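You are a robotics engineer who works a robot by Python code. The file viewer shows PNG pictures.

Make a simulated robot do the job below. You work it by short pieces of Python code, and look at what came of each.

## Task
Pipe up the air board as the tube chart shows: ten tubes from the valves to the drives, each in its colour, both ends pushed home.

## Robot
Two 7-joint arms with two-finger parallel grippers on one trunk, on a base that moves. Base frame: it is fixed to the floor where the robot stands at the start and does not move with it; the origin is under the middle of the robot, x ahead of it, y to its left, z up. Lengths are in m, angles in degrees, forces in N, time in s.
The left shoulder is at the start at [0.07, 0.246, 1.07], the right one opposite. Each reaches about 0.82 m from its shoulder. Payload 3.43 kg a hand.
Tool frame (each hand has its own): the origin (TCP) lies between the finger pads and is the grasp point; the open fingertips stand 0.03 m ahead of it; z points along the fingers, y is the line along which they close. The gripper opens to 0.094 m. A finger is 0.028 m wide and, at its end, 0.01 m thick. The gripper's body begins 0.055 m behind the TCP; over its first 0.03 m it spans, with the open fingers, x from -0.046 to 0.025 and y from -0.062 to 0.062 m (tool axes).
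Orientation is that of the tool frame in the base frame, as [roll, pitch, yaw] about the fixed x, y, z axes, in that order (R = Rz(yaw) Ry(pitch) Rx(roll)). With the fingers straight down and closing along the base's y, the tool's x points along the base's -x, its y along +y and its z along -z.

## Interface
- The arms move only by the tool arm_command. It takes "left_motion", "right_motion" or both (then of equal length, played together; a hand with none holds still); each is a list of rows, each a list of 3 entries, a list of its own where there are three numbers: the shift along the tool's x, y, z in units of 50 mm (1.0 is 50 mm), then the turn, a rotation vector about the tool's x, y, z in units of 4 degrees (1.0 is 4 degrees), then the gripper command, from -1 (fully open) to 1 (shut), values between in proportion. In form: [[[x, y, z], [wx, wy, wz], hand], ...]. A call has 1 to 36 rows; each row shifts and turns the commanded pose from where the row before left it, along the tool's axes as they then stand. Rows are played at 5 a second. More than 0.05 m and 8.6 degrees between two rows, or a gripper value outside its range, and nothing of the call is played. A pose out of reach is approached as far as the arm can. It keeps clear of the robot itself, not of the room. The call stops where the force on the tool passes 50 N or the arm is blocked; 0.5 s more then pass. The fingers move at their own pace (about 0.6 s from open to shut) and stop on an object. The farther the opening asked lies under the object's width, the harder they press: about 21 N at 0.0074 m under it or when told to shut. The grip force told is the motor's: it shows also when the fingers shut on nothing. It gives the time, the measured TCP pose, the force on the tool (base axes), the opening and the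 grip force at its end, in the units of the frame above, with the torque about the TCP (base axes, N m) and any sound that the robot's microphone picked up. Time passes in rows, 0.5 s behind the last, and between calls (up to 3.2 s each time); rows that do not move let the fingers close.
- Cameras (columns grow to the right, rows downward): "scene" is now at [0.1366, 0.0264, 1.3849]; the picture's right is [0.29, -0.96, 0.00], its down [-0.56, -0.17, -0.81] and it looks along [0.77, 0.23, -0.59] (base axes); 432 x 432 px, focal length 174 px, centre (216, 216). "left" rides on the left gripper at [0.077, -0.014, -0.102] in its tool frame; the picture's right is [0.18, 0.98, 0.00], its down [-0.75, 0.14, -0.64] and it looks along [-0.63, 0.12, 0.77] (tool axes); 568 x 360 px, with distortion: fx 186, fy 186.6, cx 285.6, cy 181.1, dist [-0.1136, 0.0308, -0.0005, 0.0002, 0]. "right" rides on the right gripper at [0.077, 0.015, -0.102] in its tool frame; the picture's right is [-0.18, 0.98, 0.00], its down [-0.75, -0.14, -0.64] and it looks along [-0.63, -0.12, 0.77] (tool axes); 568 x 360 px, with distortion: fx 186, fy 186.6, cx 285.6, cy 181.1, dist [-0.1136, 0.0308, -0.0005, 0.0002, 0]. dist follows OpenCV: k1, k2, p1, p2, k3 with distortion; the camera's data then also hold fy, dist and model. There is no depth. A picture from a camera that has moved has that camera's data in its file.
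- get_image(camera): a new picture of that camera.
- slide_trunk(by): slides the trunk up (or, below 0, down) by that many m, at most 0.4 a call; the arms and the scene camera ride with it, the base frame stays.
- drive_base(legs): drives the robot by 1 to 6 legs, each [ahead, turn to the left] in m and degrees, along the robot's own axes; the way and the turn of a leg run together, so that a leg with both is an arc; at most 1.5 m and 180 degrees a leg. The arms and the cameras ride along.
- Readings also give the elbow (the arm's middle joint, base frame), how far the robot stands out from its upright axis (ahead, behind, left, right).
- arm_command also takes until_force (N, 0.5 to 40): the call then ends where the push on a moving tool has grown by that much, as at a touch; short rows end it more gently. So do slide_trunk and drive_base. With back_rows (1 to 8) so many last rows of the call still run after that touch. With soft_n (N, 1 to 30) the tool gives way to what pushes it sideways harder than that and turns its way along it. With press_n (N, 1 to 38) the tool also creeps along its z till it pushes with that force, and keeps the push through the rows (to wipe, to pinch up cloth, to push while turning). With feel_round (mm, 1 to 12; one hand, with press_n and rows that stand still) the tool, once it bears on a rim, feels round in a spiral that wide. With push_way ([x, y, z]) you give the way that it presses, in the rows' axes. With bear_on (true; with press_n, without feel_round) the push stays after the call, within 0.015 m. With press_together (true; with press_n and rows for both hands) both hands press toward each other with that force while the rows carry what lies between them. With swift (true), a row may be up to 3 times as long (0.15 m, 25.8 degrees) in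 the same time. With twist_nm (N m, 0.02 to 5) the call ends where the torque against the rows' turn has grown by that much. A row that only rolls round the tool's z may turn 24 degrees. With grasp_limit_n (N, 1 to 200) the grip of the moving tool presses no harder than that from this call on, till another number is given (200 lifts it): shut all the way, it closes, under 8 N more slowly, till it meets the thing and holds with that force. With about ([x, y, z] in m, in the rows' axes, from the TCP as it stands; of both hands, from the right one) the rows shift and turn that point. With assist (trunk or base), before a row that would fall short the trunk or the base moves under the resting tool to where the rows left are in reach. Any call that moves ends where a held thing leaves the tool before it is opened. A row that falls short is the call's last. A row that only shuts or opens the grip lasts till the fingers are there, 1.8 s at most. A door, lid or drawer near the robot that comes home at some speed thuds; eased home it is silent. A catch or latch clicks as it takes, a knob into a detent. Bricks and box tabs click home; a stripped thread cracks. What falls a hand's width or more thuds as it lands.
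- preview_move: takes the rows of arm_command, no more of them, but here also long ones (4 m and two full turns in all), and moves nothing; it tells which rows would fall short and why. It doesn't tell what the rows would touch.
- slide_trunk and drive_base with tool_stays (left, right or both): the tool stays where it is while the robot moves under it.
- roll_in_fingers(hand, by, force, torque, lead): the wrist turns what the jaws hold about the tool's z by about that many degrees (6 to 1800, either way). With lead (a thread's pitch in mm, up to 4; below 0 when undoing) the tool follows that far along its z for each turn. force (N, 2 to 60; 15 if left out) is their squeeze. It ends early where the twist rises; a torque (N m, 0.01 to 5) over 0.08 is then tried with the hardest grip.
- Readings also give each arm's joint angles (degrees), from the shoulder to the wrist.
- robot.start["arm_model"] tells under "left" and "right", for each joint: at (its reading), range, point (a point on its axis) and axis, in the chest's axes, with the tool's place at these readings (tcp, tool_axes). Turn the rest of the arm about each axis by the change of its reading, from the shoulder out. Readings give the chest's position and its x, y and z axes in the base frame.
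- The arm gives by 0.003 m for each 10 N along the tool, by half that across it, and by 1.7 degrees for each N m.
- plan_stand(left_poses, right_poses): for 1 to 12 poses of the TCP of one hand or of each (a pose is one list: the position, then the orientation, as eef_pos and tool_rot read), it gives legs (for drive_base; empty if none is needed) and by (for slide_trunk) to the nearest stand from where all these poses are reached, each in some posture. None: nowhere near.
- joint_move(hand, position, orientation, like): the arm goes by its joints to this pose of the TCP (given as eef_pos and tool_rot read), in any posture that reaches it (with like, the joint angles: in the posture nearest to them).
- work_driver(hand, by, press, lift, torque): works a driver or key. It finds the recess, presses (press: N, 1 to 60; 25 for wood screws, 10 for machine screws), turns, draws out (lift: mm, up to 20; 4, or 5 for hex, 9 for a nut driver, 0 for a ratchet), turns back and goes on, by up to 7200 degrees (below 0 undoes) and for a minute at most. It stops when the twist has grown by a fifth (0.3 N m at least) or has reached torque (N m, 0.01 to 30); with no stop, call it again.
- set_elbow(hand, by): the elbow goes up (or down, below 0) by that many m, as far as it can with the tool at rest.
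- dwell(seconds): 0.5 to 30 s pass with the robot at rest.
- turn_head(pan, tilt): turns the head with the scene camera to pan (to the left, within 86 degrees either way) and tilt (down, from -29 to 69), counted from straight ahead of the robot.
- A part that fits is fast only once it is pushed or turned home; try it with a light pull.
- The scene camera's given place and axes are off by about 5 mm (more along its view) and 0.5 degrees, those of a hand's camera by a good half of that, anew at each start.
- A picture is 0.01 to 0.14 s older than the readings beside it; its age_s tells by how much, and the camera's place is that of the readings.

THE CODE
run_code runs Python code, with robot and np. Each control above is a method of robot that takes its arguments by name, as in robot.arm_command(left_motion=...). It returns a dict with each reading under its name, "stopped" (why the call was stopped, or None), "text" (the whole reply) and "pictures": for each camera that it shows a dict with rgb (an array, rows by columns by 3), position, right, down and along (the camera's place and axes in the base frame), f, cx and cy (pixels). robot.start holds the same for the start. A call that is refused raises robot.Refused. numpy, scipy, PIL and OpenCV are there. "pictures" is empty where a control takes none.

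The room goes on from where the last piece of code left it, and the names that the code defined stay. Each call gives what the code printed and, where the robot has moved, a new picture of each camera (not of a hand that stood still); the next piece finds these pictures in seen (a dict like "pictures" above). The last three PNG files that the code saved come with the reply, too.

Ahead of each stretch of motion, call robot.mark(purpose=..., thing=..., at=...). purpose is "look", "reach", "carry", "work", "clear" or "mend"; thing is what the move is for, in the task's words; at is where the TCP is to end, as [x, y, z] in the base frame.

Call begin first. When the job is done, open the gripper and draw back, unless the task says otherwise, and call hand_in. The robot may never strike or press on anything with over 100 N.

Request:
begin()

```text
The code runs in /workdir/runs/start0.
clock: 0.0
left_eef_pos: [0.3652, 0.4693, 1.0903]
left_tool_rot: [-180.0, 0.0, 180.0]
left_force: [-0.5, -0.1, -0.1]
left_wrist_torque: [-0.01, 0.02, 0.01]
left_gripper_width: 0.094
left_finger_force: 0.1
left_joint angles: [169.6, -7.3, -45.3, 105.4, 38.3, -86.5, -23.1]
left_elbow: [0.1448, 0.2295, 1.3515]
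right_eef_pos: [0.3556, 0.0433, 1.1548]
right_tool_rot: [-180.0, 0.0, 180.0]
right_force: [0.3, -0.5, -0.6]
right_wrist_torque: [0.02, 0.02, 0.01]
right_gripper_width: 0.0939
right_finger_force: 0.1
right_joint angles: [142.3, 11.0, 80.9, 88.1, 102.3, 115.9, -143.8]
right_elbow: [0.2485, -0.2743, 1.2959]
trunk travel left (down, up): [-0.65, 0.19]
robot x, y, heading: [-0.0002, -0.0029, -0.1]
stands out: [0.42, 0.272, 0.533, 0.336]
chest position: [-0.0004, 0.0001, 1.0698]
chest axes: [[1.0, 0.0, -0.0001], [0.0, 1.0, -0.0001], [0.0001, 0.0001, 1.0]]
head pan, tilt: [16.9, 35.9]
at 0 s; pictures: scene, right, left
```

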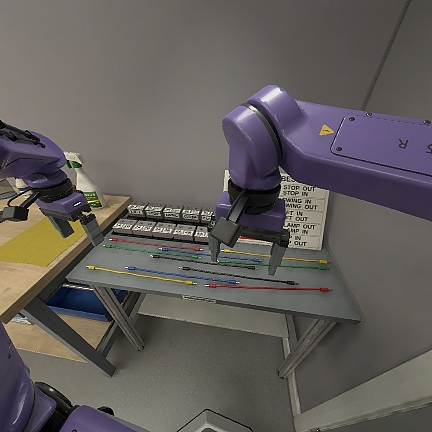

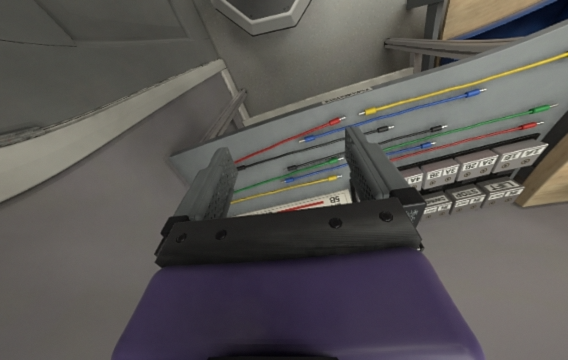

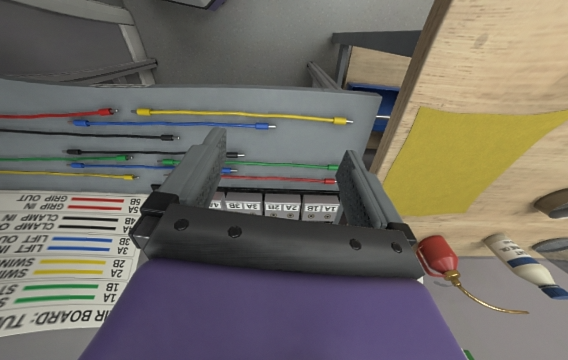

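```python
import cv2, os, json
from PIL import Image
print(robot.start.keys())
for k,v in robot.start['pictures'].items():
    print(k,{a:b for a,b in v.items() if a!='rgb'})
print(robot.start['arm_model'])
def save(rgb,name,scale=1,box=None):
    im=Image.fromarray(np.asarray(rgb).astype(np.uint8))
    if box is not None: im=im.crop(box)
    im=im.resize((int(im.width*scale),int(im.height*scale)),Image.LANCZOS)
    im.save(name)
P=robot.start['pictures']
save(P['scene']['rgb'],'s.png',4,(60,150,380,340))
save(P['left']['rgb'],'l.png',2.5)
save(P['right']['rgb'],'r.png',2.5)
print(os.getcwd(), os.listdir('.'))
```

```text
dict_keys(['stopped', 'text', 'clock', 'left_eef_pos', 'left_tool_rot', 'left_force', 'left_wrist_torque', 'left_gripper_width', 'left_finger_force', 'left_joint angles', 'left_elbow', 'right_eef_pos', 'right_tool_rot', 'right_force', 'right_wrist_torque', 'right_gripper_width', 'right_finger_force', 'right_joint angles', 'right_elbow', 'trunk travel left (down, up)', 'robot x, y, heading', 'stands out', 'chest position', 'chest axes', 'head pan, tilt', 'pictures', 'arm_model'])
scene {'position': array([0.1366, 0.0264, 1.3849]), 'right': array([ 2.90e-01, -9.57e-01,  1.00e-04]), 'down': array([-0.5618, -0.1703, -0.8096]), 'along': array([ 0.7748,  0.2347, -0.587 ]), 'f': 174.4, 'cx': 216.0, 'cy': 216.0, 'age_s': 0.021}
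right {'position': array([0.2781, 0.0557, 1.2575]), 'right': array([0.1842, 0.9829, 0.0028]), 'down': array([ 0.7533, -0.1429,  0.642 ]), 'along': array([ 0.6314, -0.1162, -0.7667]), 'f': 186.0, 'cx': 285.6, 'cy': 181.1, 'fy': 186.6, 'dist': array([-0.1136,  0.0308, -0.0005,  0.0002,  0.    ]), 'model': 'radial', 'age_s': 0.016}
left {'position': array([0.2873, 0.4567, 1.1905]), 'right': array([-0.1834,  0.983 ,  0.    ]), 'down': array([0.7543, 0.1408, 0.6413]), 'along': array([ 0.6305,  0.1176, -0.7673]), 'f': 186.0, 'cx': 285.6, 'cy': 181.1, 'fy': 186.6, 'dist': array([-0.1136,  0.0308, -0.0005,  0.0002,  0.    ]), 'model': 'radial', 'age_s': 0.042}
{'left': {'at': [169.6, -7.35, -45.27, 105.42, 38.33, -86.51, -23.11], 'range': [[-66.0, 170.0], [-23.0, 147.0], [-147.0, 147.0], [2.0, 144.0], [-164.0, 164.0], [-164.0, 164.0], [-172.0, 172.0]], 'point': [[0.0699, 0.1769, 0.0001], [0.0699, 0.2462, 0.0001], [0.0854, 0.235, 0.0848], [0.1427, 0.23, 0.2814], [0.2214, 0.3082, 0.2774], [0.366, 0.4704, 0.2102], [0.366, 0.4704, 0.1552]], 'axis': [[0.0, -1.0, -0.0001], [-0.9836, 0.0, 0.1804], [-0.179, 0.128, -0.9755], [-0.6825, 0.698, 0.2168], [-0.6355, -0.7133, 0.2956], [0.3396, -0.7966, 0.5002], [-0.0003, -0.0001, 1.0]], 'slides': [False, False, False, False, False, False, False], 'tcp': [0.366, 0.4705, 0.0202], 'tool_axes': [[-1.0, 0.0002, -0.0003], [0.0002, 1.0, 0.0001], [0.0003, 0.0001, -1.0]]}, 'right': {'at': [142.28, 11.01, 80.88, 88.05, 102.34, 115.86, -143.76], 'range': [[-66.0, 170.0], [-23.0, 147.0], [-147.0, 147.0], [2.0, 144.0], [-164.0, 164.0], [-164.0, 164.0], [-172.0, 172.0]], 'point': [[0.0699, -0.1772, 0.0001], [0.0699, -0.2464, 0.0], [0.122, -0.263, 0.0675], [0.2509, -0.273, 0.2264], [0.2964, -0.1766, 0.2578], [0.3558, 0.0422, 0.2757], [0.3558, 0.0423, 0.2207]],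 'axis': [[0.0, -1.0, -0.0001], [0.791, 0.0001, -0.6118], [0.6005, -0.1911, 0.7765], [-0.7625, 0.1556, 0.628], [0.261, 0.9621, 0.0786], [-0.5113, 0.6994, -0.4995], [0.0007, 0.0016, -1.0]], 'slides': [False, False, False, False, False, False, False], 'tcp': [0.3559, 0.0425, 0.0857], 'tool_axes': [[-1.0, 0.0005, -0.0007], [0.0005, 1.0, 0.0015], [0.0007, 0.0016, -1.0]]}}
/workdir/runs/start0 ['now.json', '.link', 'r.png', '.new', '.mark', 's.png', '.shown', 'l.png', 'printed.txt', 'pics']
at 0 s; pictures: s.png, l.png, r.png
```

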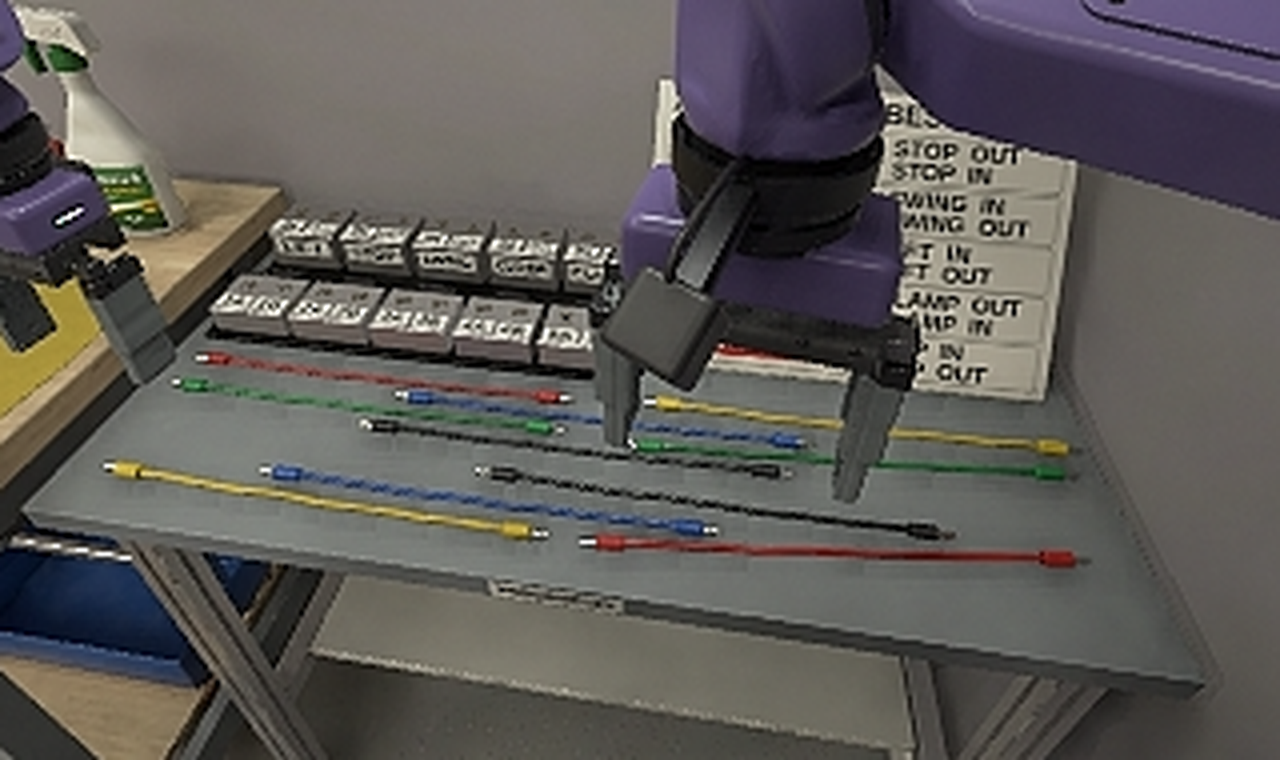

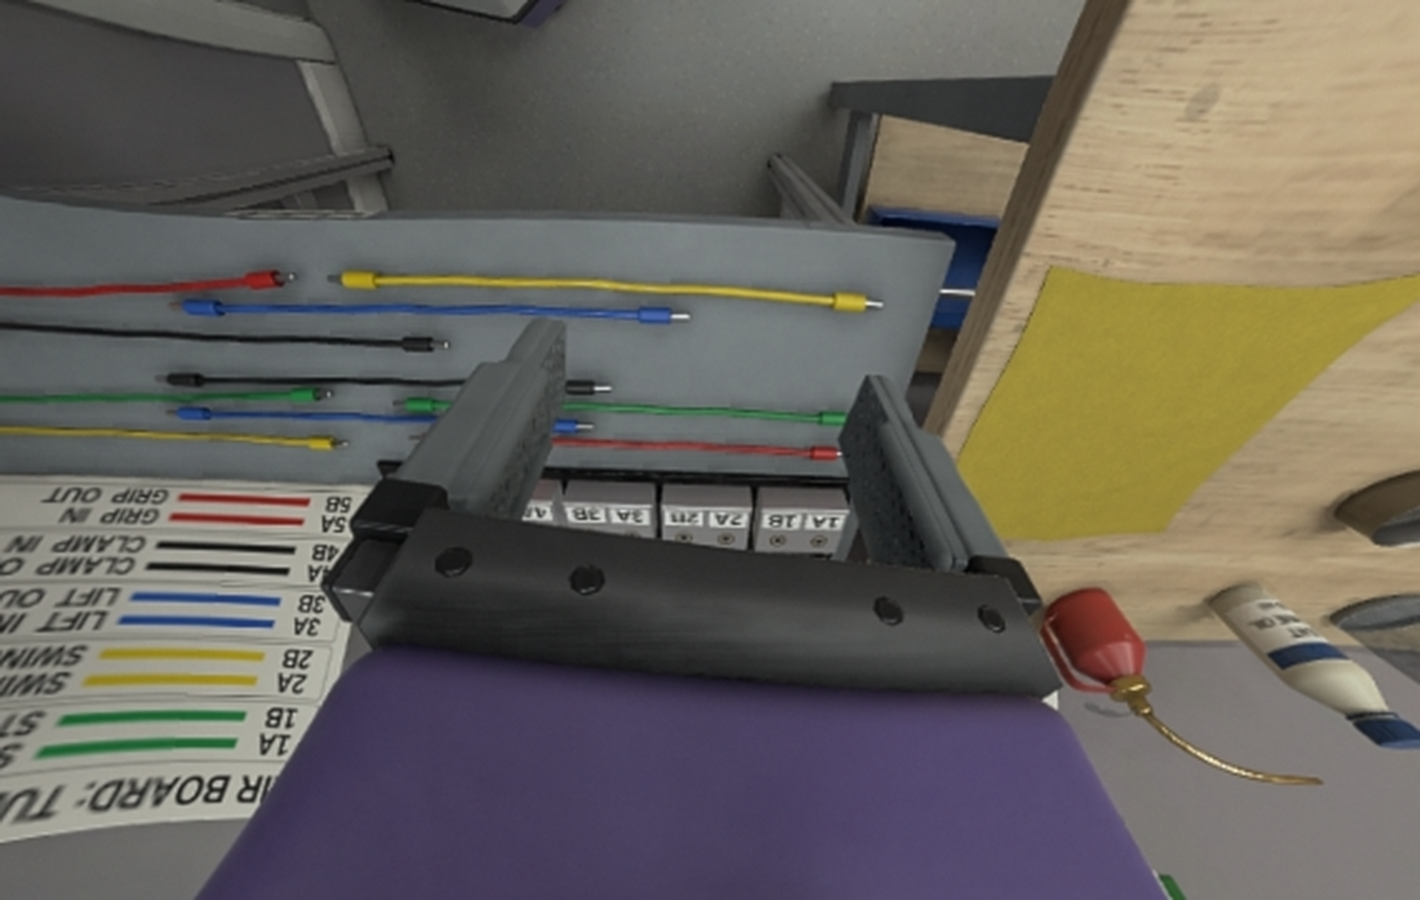

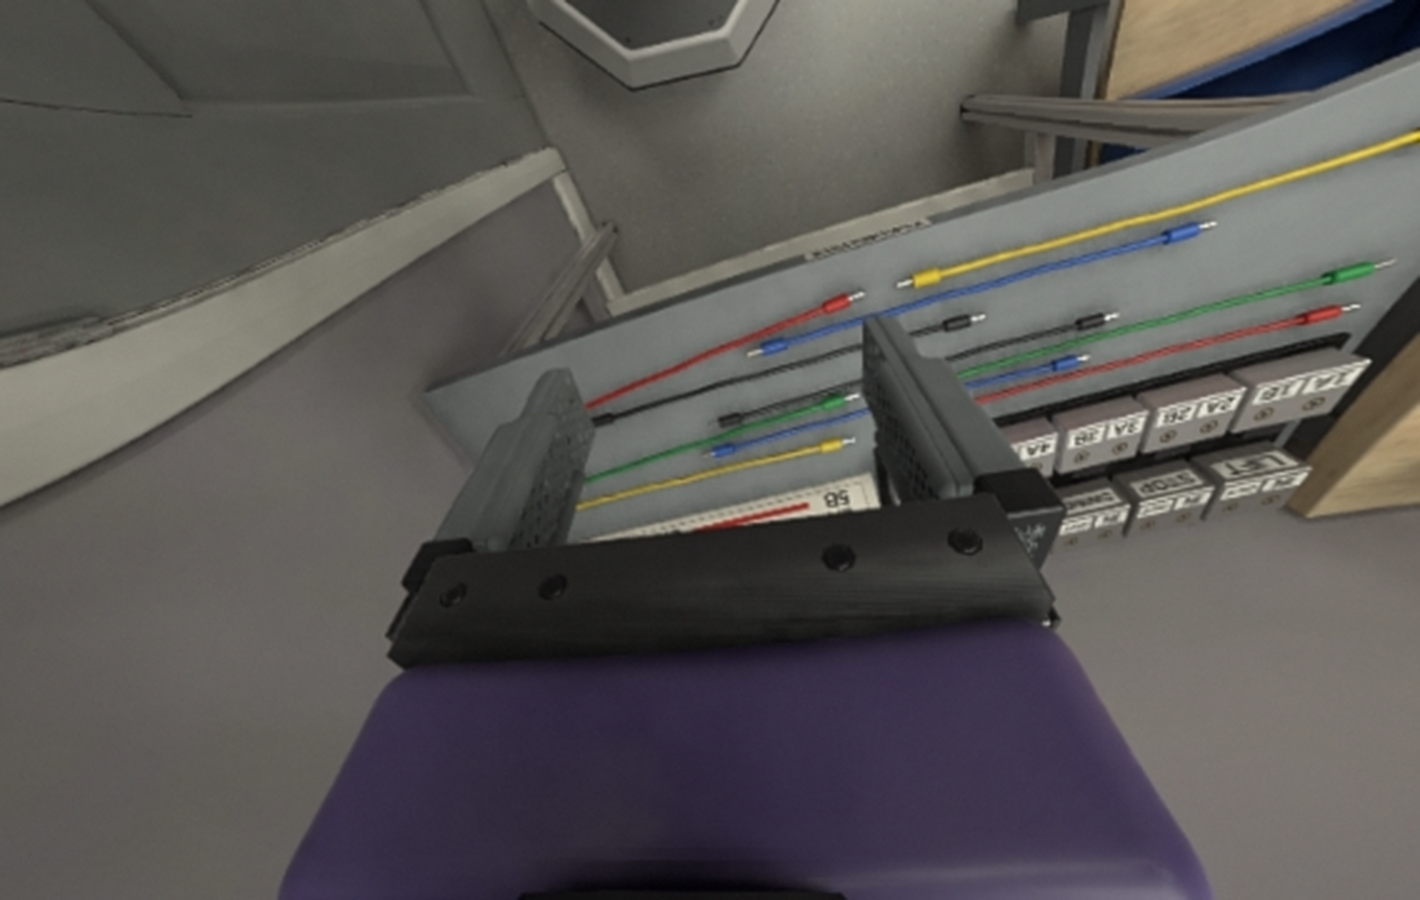

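```python
from scipy.spatial.transform import Rotation as Rot
from scipy.optimize import least_squares
np.set_printoptions(precision=4,suppress=True,linewidth=160)
def Kd(c):
    K=np.array([[c['f'],0,c['cx']],[0,c.get('fy',c['f']),c['cy']],[0,0,1.]])
    d=np.array(c.get('dist',np.zeros(5)),float)
    return K,d
def Rc(c):
    M=np.array([c['right'],c['down'],c['along']],float).T
    U,_,Vt=np.linalg.svd(M); return U@Vt
def ray(c,uv):
    K,d=Kd(c)
    p=cv2.undistortPointsIter(np.array(uv,float).reshape(-1,1,2),K,d,None,None,(3,100,1e-10)).reshape(-1,2)
    r=np.c_[p,np.ones(len(p))]@Rc(c).T
    r/=np.linalg.norm(r,axis=1)[:,None]
    return r[0] if np.ndim(uv)==1 else r
def proj(c,X):
    K,d=Kd(c)
    X1=np.atleast_2d(X)
    Y=(X1-np.array(c['position']))@Rc(c)
    x=Y[:,0]/Y[:,2]; y=Y[:,1]/Y[:,2]; r2=x*x+y*y
    k=1+d[0]*r2+d[1]*r2*r2+d[4]*r2**3
    xd=x*k+2*d[2]*x*y+d[3]*(r2+2*x*x); yd=y*k+d[2]*(r2+2*y*y)+2*d[3]*x*y
    o=np.c_[K[0,0]*xd+K[0,2],K[1,1]*yd+K[1,2]]
    return o[0] if np.ndim(X)==1 else o
def tri(obs):
    A=np.zeros((3,3));b=np.zeros(3)
    for c,uv in obs:
        r=ray(c,uv);M=np.eye(3)-np.outer(r,r);A+=M;b+=M@np.array(c['position'])
    X=np.linalg.solve(A,b)
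    return X,[np.round(proj(c,X)-np.array(uv),1) for c,uv in obs]
def onz(c,uv,z):
    r=ray(c,uv);p=np.array(c['position']);return p+r*(z-p[2])/r[2]
S0,L0,R0=P['scene'],P['left'],P['right']
s=lambda u,v:(u/4+60-.5,v/4+150-.5)
h=lambda u,v:(u/2.5-.5,v/2.5-.5)
print('yel R',tri([(S0,s(517,529)),(L0,h(358,279)),(R0,h(927,277))]))
print('yel L',tri([(S0,s(122,468)),(L0,h(850,302))]))
print('blue L',tri([(S0,s(287,472)),(L0,h(655,316)),(R0,h(1183,233))]))
print('blue R',tri([(S0,s(688,528)),(L0,h(203,307)),(R0,h(772,346))]))
print('red L',tri([(S0,s(608,543)),(L0,h(262,279)),(R0,h(838,302))]))
print('red2 L',tri([(S0,s(215,358)),(L0,h(823,453)),(R0,h(1323,315))]))
print('1A',tri([(L0,h(818,541)),(R0,h(1314,403))]))
print('1B',tri([(L0,h(778,540)),(R0,h(1264,413))]))
print('2A',tri([(L0,h(726,539)),(R0,h(1208,425))]))
print('2B',tri([(L0,h(684,538)),(R0,h(1168,435))]))
def avg(cam,n=8):
    ps=[robot.get_image(camera=cam)['pictures'][cam] for i in range(n)]
    c=dict(ps[-1]); c['rgb']=np.mean([p['rgb'].astype(float) for p in ps],0).round().astype(np.uint8)
    return c
r=robot.get_image(camera='scene'); print(r['text'])
```

```text
yel R (array([0.4413, 0.214 , 0.8606]), [array([ 0.2, -0.1]), array([0.1, 0.3]), array([ 0.2, -0.5])])
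yel L (array([0.3908, 0.5748, 0.8712]), [array([ 0.6, -0.5]), array([ 0.6, -1.2])])
blue L (array([0.4358, 0.4387, 0.8593]), [array([ 0.5, -0.2]), array([0.2, 0.2]), array([ 0.6, -0.9])])
blue R (array([0.4857, 0.0747, 0.8583]), [array([0.7, 0. ]), array([-0. ,  0.1]), array([ 1. , -0.5])])
red L (array([0.4522, 0.1362, 0.8598]), [array([ 0.4, -0.2]), array([ 0.1, -0.1]), array([ 0.4, -0.4])])
red2 L (array([0.5371, 0.6054, 0.864 ]), [array([ 1.2, -0.2]), array([0.5, 0.4]), array([ 2.1, -1.6])])
1A (array([0.6272, 0.6254, 0.8915]), [array([0. , 0.4]), array([-0.2, -0.4])])
1B (array([0.6337, 0.5854, 0.89  ]), [array([0. , 0.2]), array([-0.1, -0.2])])
2A (array([0.6415, 0.5337, 0.8892]), [array([-0., -0.]), array([0., 0.])])
2B (array([0.6469, 0.4921, 0.89  ]), [array([-0.,  0.]), array([-0., -0.])])
taken
at 0 s; pictures: none, as the robot has not moved
```

```python
S0=avg('scene',8);L0=avg('left',8);R0=avg('right',8)
def ortho(c,z,xr,yr,res=0.001,grid=0.1,frame=None):
    xs=np.arange(xr[1],xr[0],-res); ys=np.arange(yr[1],yr[0],-res)
    X,Y=np.meshgrid(xs,ys,indexing='ij')
    Q=np.c_[X.ravel(),Y.ravel(),np.full(X.size,z)]
    if frame is not None: Q=Q@frame[0].T+frame[1]
    uv=proj(c,Q)
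    Yc=(Q-np.array(c['position']))@Rc(c)
    bad=(Yc[:,2]<0.01)|(np.hypot(Yc[:,0],Yc[:,1])/np.maximum(Yc[:,2],1e-6)>2.3)
    uv[bad]=-10
    im=cv2.remap(np.ascontiguousarray(c['rgb']),uv[:,0].reshape(X.shape).astype(np.float32),uv[:,1].reshape(X.shape).astype(np.float32),cv2.INTER_CUBIC)
    if grid:
        for g in np.arange(np.ceil(xr[0]/grid)*grid,xr[1],grid):
            i=int(round((xr[1]-g)/res)); cv2.line(im,(0,i),(12,i),(255,0,255),1); cv2.putText(im,'%.2f'%g,(14,i+4),0,0.4,(255,0,255),1)
        for g in np.arange(np.ceil(yr[0]/grid)*grid,yr[1],grid):
            j=int(round((yr[1]-g)/res)); cv2.line(im,(j,0),(j,12),(255,0,255),1); cv2.putText(im,'%.2f'%g,(j-14,24),0,0.4,(255,0,255),1)
    return im
for n,c in (('s',S0),('l',L0),('r',R0)):
    save(ortho(c,0.86,(0.25,0.95),(-0.45,0.85),0.001),n+'.png')
```

```text
at 0 s; pictures: s.png, l.png, r.png
```

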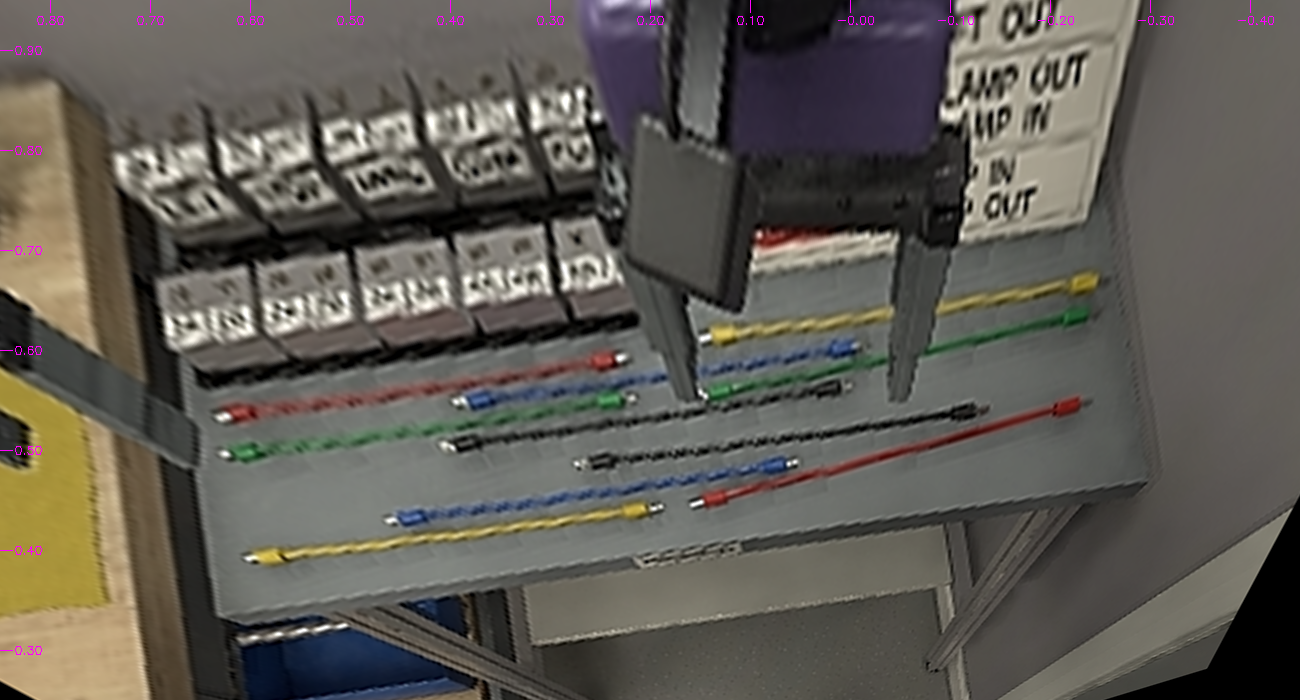

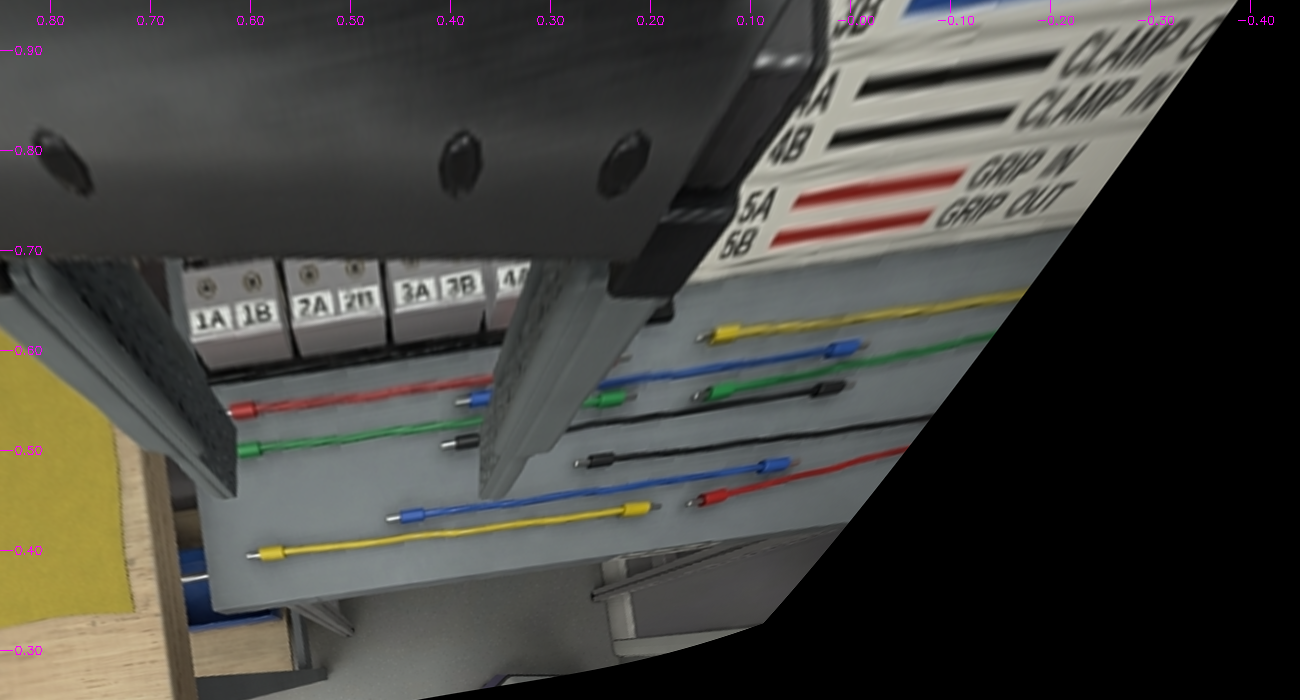

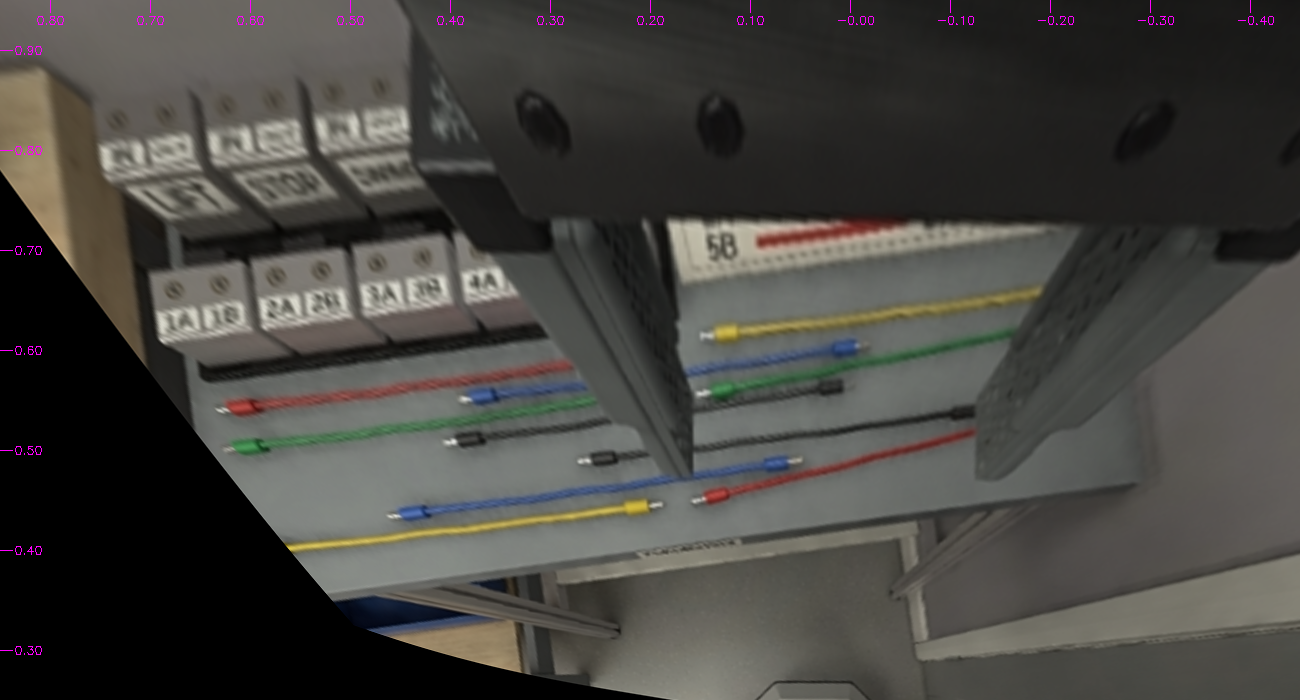

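```python
save(S0['rgb'],'s.png',3)
save(R0['rgb'],'r.png',6,(360,110,568,240))
save(L0['rgb'],'l.png',5,(110,90,400,240))
```

```text
at 0 s; pictures: s.png, r.png, l.png
```

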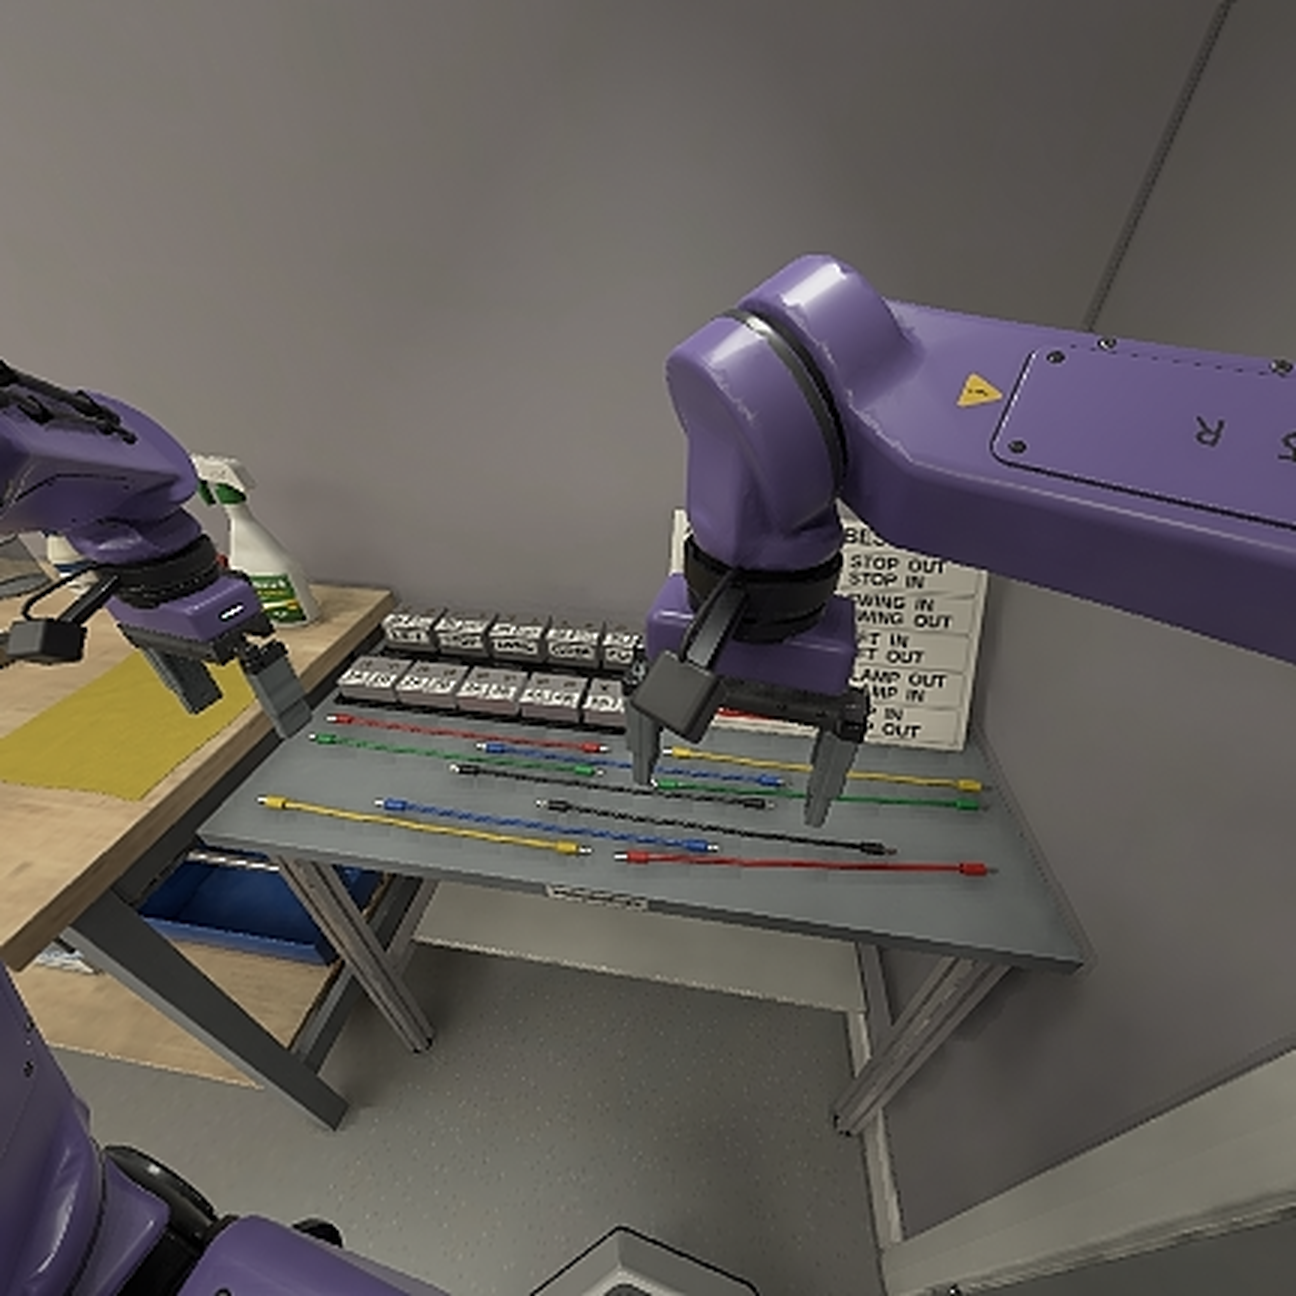

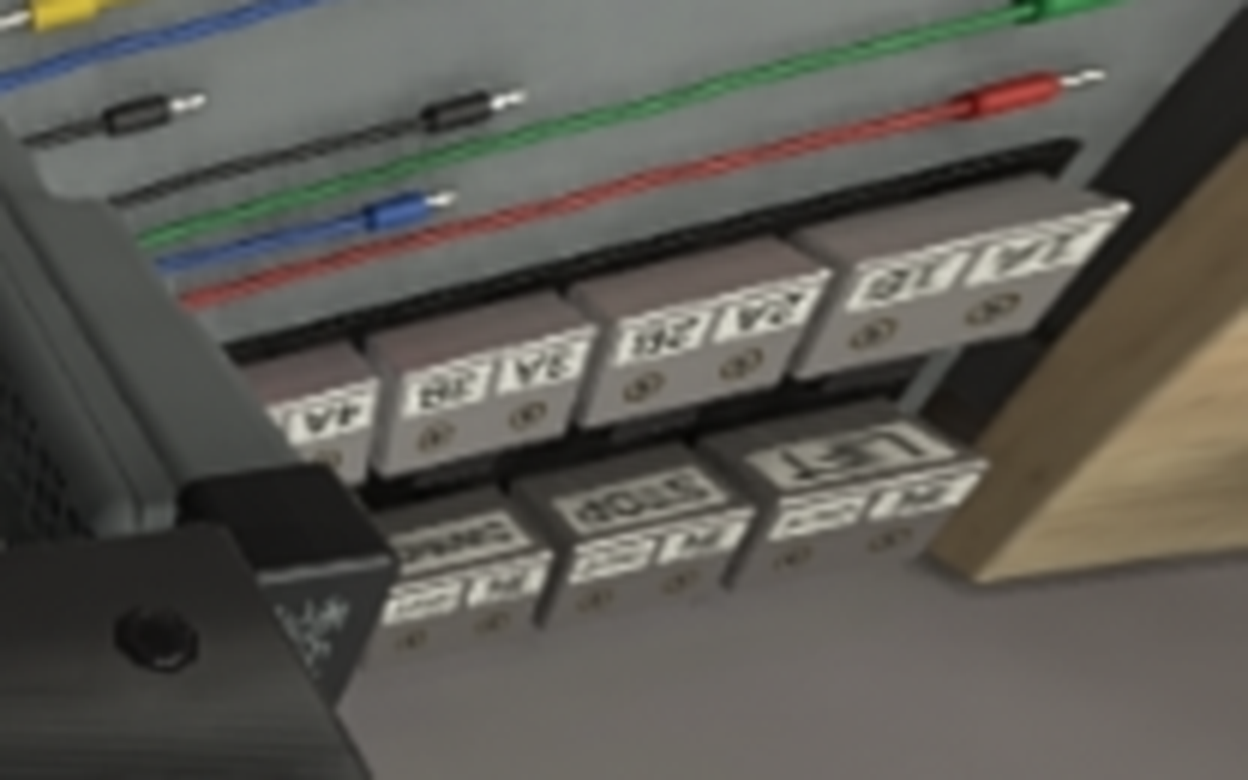

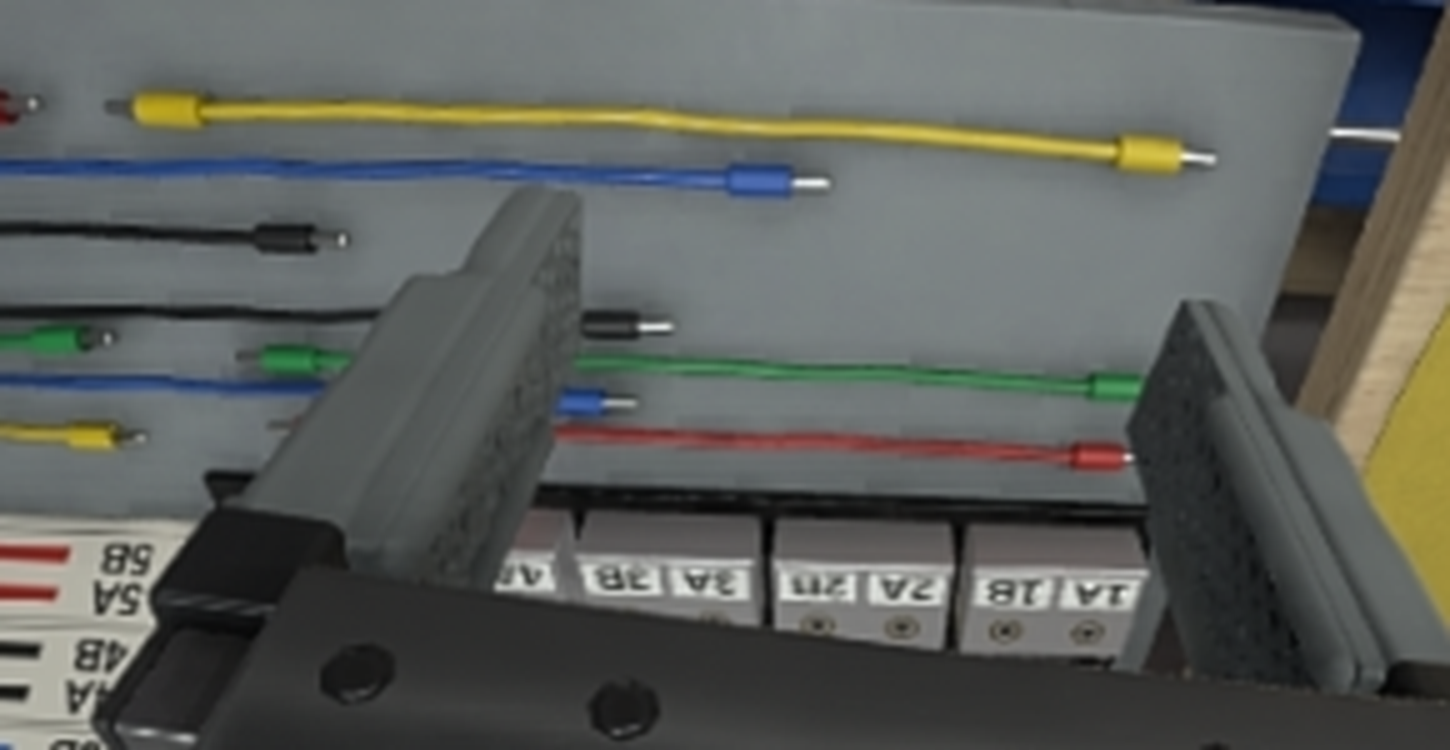

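```python
s3=lambda u,v:(u/3-.5,v/3-.5)
r6=lambda u,v:(u/6+360-.5,v/6+110-.5)
l5=lambda u,v:(u/5+110-.5,v/5+90-.5)
def show(n,t): print(n,t[0],[list(e) for e in t[1]])
show('bench corner',tri([(S0,s3(392,591)),(R0,r6(978,583))]))
show('mat corner',tri([(S0,s3(138,799)),(L0,h(1050,267))]))
show('table corner L',tri([(S0,s3(199,830)),(L0,l5(1360,33))]))
show('table corner R',tri([(S0,s3(1082,962)),(R0,h(425,393))]))
show('valve1 top front left',tri([(S0,s(213,305)),(R0,r6(1130,205))]))
show('drive1 top front left',tri([(S0,s(272,229)),(R0,r6(990,462))]))
show('1A',tri([(L0,l5(1087,632)),(R0,r6(992,310))]))
show('1B',tri([(L0,l5(1005,631)),(R0,r6(873,333))]))
show('2A',tri([(L0,l5(902,627)),(R0,r6(741,362))]))
show('2B',tri([(L0,l5(818,625)),(R0,r6(642,385))]))
for z in (0.89,0.90,0.91,0.92):
    print(z,[onz(R0,r6(*p),z) for p in ((888,541),(792,559),(680,581),(595,599),(491,621),(412,638))])
for p in ((422,1052),(842,1135),(335,1130),(260,1085),(885,1270),(620,1227),(415,945),(862,1012)):
    print(p,onz(S0,s3(*p),0))
print('chart', onz(S0,s3(963,750),0.853), onz(R0,h(878,475),0.853))
show('chart TL?',tri([(S0,s3(672,510)),(L0,h(270,800))]))
for z in (0.9,0.92):
    print(z,onz(S0,s3(10,950),z),onz(S0,s3(290,625),z),onz(L0,h(1085,650),z),onz(L0,h(1235,600),z))
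```

```text
bench corner [0.8381 0.756  0.8863] [[np.float64(0.2), np.float64(-0.4)], [np.float64(-0.0), np.float64(-0.7)]]
mat corner [0.3303 0.6782 0.9086] [[np.float64(0.6), np.float64(-0.2)], [np.float64(0.9), np.float64(-0.7)]]
table corner L [0.3402 0.64   0.8532] [[np.float64(0.1), np.float64(-0.1)], [np.float64(0.1), np.float64(-0.1)]]
table corner R [ 0.4788 -0.3058  0.8414] [[np.float64(-0.5), np.float64(0.7)], [np.float64(-0.3), np.float64(0.9)]]
valve1 top front left [0.5925 0.6581 0.8802] [[np.float64(-0.0), np.float64(0.1)], [np.float64(0.1), np.float64(0.1)]]
drive1 top front left [0.7227 0.6769 0.8995] [[np.float64(-0.0), np.float64(0.0)], [np.float64(0.0), np.float64(0.1)]]
1A [0.6291 0.6267 0.8904] [[np.float64(0.0), np.float64(0.6)], [np.float64(-0.3), np.float64(-0.5)]]
1B [0.6342 0.585  0.8905] [[np.float64(0.0), np.float64(0.3)], [np.float64(-0.1), np.float64(-0.3)]]
2A [0.6413 0.5337 0.8897] [[np.float64(-0.0), np.float64(0.3)], [np.float64(-0.1), np.float64(-0.3)]]
2B [0.6476 0.4922 0.8893] [[np.float64(-0.0), np.float64(0.2)], [np.float64(-0.1), np.float64(-0.2)]]
0.89 [array([0.7891, 0.6813, 0.89  ]), array([0.7945, 0.6369, 0.89  ]), array([0.8006, 0.581 , 0.89  ]), array([0.8058, 0.5366, 0.89  ]), array([0.8119, 0.4806, 0.89  ]), array([0.8167, 0.4374, 0.89  ])]
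0.9 [array([0.7752, 0.6643, 0.9   ]), array([0.7804, 0.6211, 0.9   ]), array([0.7864, 0.5667, 0.9   ]), array([0.7915, 0.5235, 0.9   ]), array([0.7974, 0.469 , 0.9   ]), array([0.802, 0.427, 0.9  ])]
0.91 [array([0.7613, 0.6472, 0.91  ]), array([0.7664, 0.6053, 0.91  ]), array([0.7721, 0.5524, 0.91  ]), array([0.7771, 0.5104, 0.91  ]), array([0.7828, 0.4575, 0.91  ]), array([0.7874, 0.4166, 0.91  ])]
0.92 [array([0.7474, 0.6302, 0.92  ]), array([0.7523, 0.5895, 0.92  ]), array([0.7579, 0.5381, 0.92  ]), array([0.7628, 0.4973, 0.92  ]), array([0.7683, 0.4459, 0.92  ]), array([0.7727, 0.4063, 0.92  ])]
(422, 1052) [0.3845 0.6214 0.    ]
(842, 1135) [ 0.5094 -0.2586  0.    ]
(335, 1130) [0.2246 0.7067 0.    ]
(260, 1085) [0.2369 0.911  0.    ]
(885, 1270) [ 0.3506 -0.3299  0.    ]
(620, 1227) [0.266  0.1206 0.    ]
(415, 945) [ 0.571  0.779 -0.   ]
(862, 1012) [ 0.7439 -0.3017  0.    ]
chart [ 0.7388 -0.2397  0.853 ] [0.6798 0.1799 0.853 ]
chart TL? [0.7739 0.187  1.1219] [[np.float64(0.4), np.float64(2.7)], [np.float64(-1.7), np.float64(6.6)]]
0.9 [0.1816 0.6286 0.9   ] [0.668  0.8213 0.9   ] [0.7881 1.0893 0.9   ] [0.6437 1.202  0.9   ]
0.92 [0.1798 0.6038 0.92  ] [0.6461 0.7885 0.92  ] [0.7536 1.0458 0.92  ] [0.6191 1.1507 0.92  ]
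at 0 s; pictures: none, as the robot has not moved
```

```python
import time
AM=robot.start['arm_model']
def rv(w): return Rot.from_rotvec(w).as_matrix()
def Rz(d): return rv([0,0,np.radians(d)])
def nrm(v): v=np.array(v,float); return v/np.linalg.norm(v)
def skew(a): return np.array([[0,-a[2],a[1]],[a[2],0,-a[0]],[-a[1],a[0],0]])
ARM={}
for hd in ('left','right'):
    m=AM[hd]; ax=np.array([nrm(a) for a in m['axis']])
    U,_,Vt=np.linalg.svd(np.array(m['tool_axes']).T)
    ARM[hd]=dict(q0=np.radians(m['at']),rng=np.radians(m['range']),pt=np.array(m['point']),ax=ax,K=[skew(a) for a in ax],tcp=np.array(m['tcp']),R=U@Vt)
    ARM[hd]['K2']=[k@k for k in ARM[hd]['K']]
def fk(hd,q):
    A=ARM[hd];R=np.eye(3);t=np.zeros(3);pts=[];axs=[]
    for i in range(7):
        pts.append(R@A['pt'][i]+t);axs.append(R@A['ax'][i])
        d=q[i]-A['q0'][i];Ri=np.eye(3)+np.sin(d)*A['K'][i]+(1-np.cos(d))*A['K2'][i]
        t=t+R@(A['pt'][i]-Ri@A['pt'][i]);R=R@Ri
    return R@A['tcp']+t,R@A['R'],np.array(pts),np.array(axs)
def ik(hd,p,R,q,it=80,qn=None):
    A=ARM[hd];q=np.array(q,float);lo,hi=A['rng'][:,0]+.03,A['rng'][:,1]-.03
    for k in range(it):
        pp,RR,pts,axs=fk(hd,q)
        e=np.r_[p-pp,0.2*Rot.from_matrix(R@RR.T).as_rotvec()]
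        if np.linalg.norm(e)<2e-4: break
        J=np.r_[np.cross(axs,pp-pts).T,0.2*axs.T]
        free=np.ones(7)
        for _ in range(3):
            Jf=J*free;dq=Jf.T@np.linalg.solve(Jf@Jf.T+2e-4*np.eye(6),e)
            hit=((q<=lo+1e-6)&(dq<0))|((q>=hi-1e-6)&(dq>0))
            if not hit.any():break
            free[hit]=0
        dq*=min(1,0.3/max(np.abs(dq).max(),1e-9));q=np.clip(q+dq,lo,hi)
    return q,np.linalg.norm(e)
for hd in ARM:
    p,R,pts,axs=fk(hd,ARM[hd]['q0']);print(hd,np.linalg.norm(pts[3]-pts[1]),np.linalg.norm(pts[5]-pts[3]),np.linalg.norm(p-pts[5]))
RB=Rz(8.4)
toB=lambda p:np.array(p)@RB
frB=lambda p:np.array(p)@RB.T
def hv(a): return np.array([np.cos(np.radians(a)),np.sin(np.radians(a)),0])
UP=np.array([0,0,1.])
def Rpick(al,th):
    t=np.radians(th);z=np.cos(t)*hv(al)-np.sin(t)*UP;x=np.sin(t)*hv(al)+np.cos(t)*UP
    return np.c_[x,np.cross(z,x),z]
def Rins(ps,th):
    t=np.radians(th);z=-np.sin(t)*hv(ps)-np.cos(t)*UP;x=np.cos(t)*hv(ps)-np.sin(t)*UP
    return np.c_[x,np.cross(z,x),z]
# finger corners in the tool frame
def pose(r,hd): return np.array(r[hd+'_eef_pos']),Rot.from_euler('xyz',r[hd+'_tool_rot'],degrees=True).as_matrix()
p,R=pose(robot.start,'left')
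def onplane(c,uv,p0,n):
    r=ray(c,uv);o=np.array(c['position']);return o+r*((p0-o)@n)/(r@n)
for uv in ((1187,302),(1127,428),(1200,302),(1360,685)):
    print((onplane(L0,l5(*uv),p+R[:,1]*0.047,R[:,1])-p)@R)
for uv in ((580,195),(582,320),(555,440)):
    print((onplane(L0,l5(*uv),p-R[:,1]*0.047,R[:,1])-p)@R)
for a,b in (((1117,152),(1182,156)),((1182,156),(1216,159)),((1150,138),(1148,171)),((727,180),(793,182)),((793,182),(831,183)),((760,165),(760,198))):
    print(np.linalg.norm(onz(L0,l5(*a),.8595)-onz(L0,l5(*b),.8595)))
for n,c in (('s',S0),('l',L0)):
    save(ortho(c,0.90,(0.1,1.0),(0.3,1.3),0.001,frame=(RB,np.zeros(3))),n+'.png')
```

```text
left 0.29101884818684853 0.3357446797791441 0.19000002631578766
right 0.29107648479394554 0.33583558477326375 0.1900002631577125
[0.0157 0.047  0.0234]
[-0.0105  0.047   0.0248]
[0.0181 0.047  0.0193]
[ 0.0144  0.047  -0.0471]
[ 0.0119 -0.047   0.0322]
[-0.0109 -0.047   0.0327]
[-0.0221 -0.047   0.0144]
0.02472952017469151
0.013190269696308526
0.012823474215139087
0.02480101859120447
0.014260757377679515
0.013152385026503831
at 0 s; pictures: s.png, l.png
```

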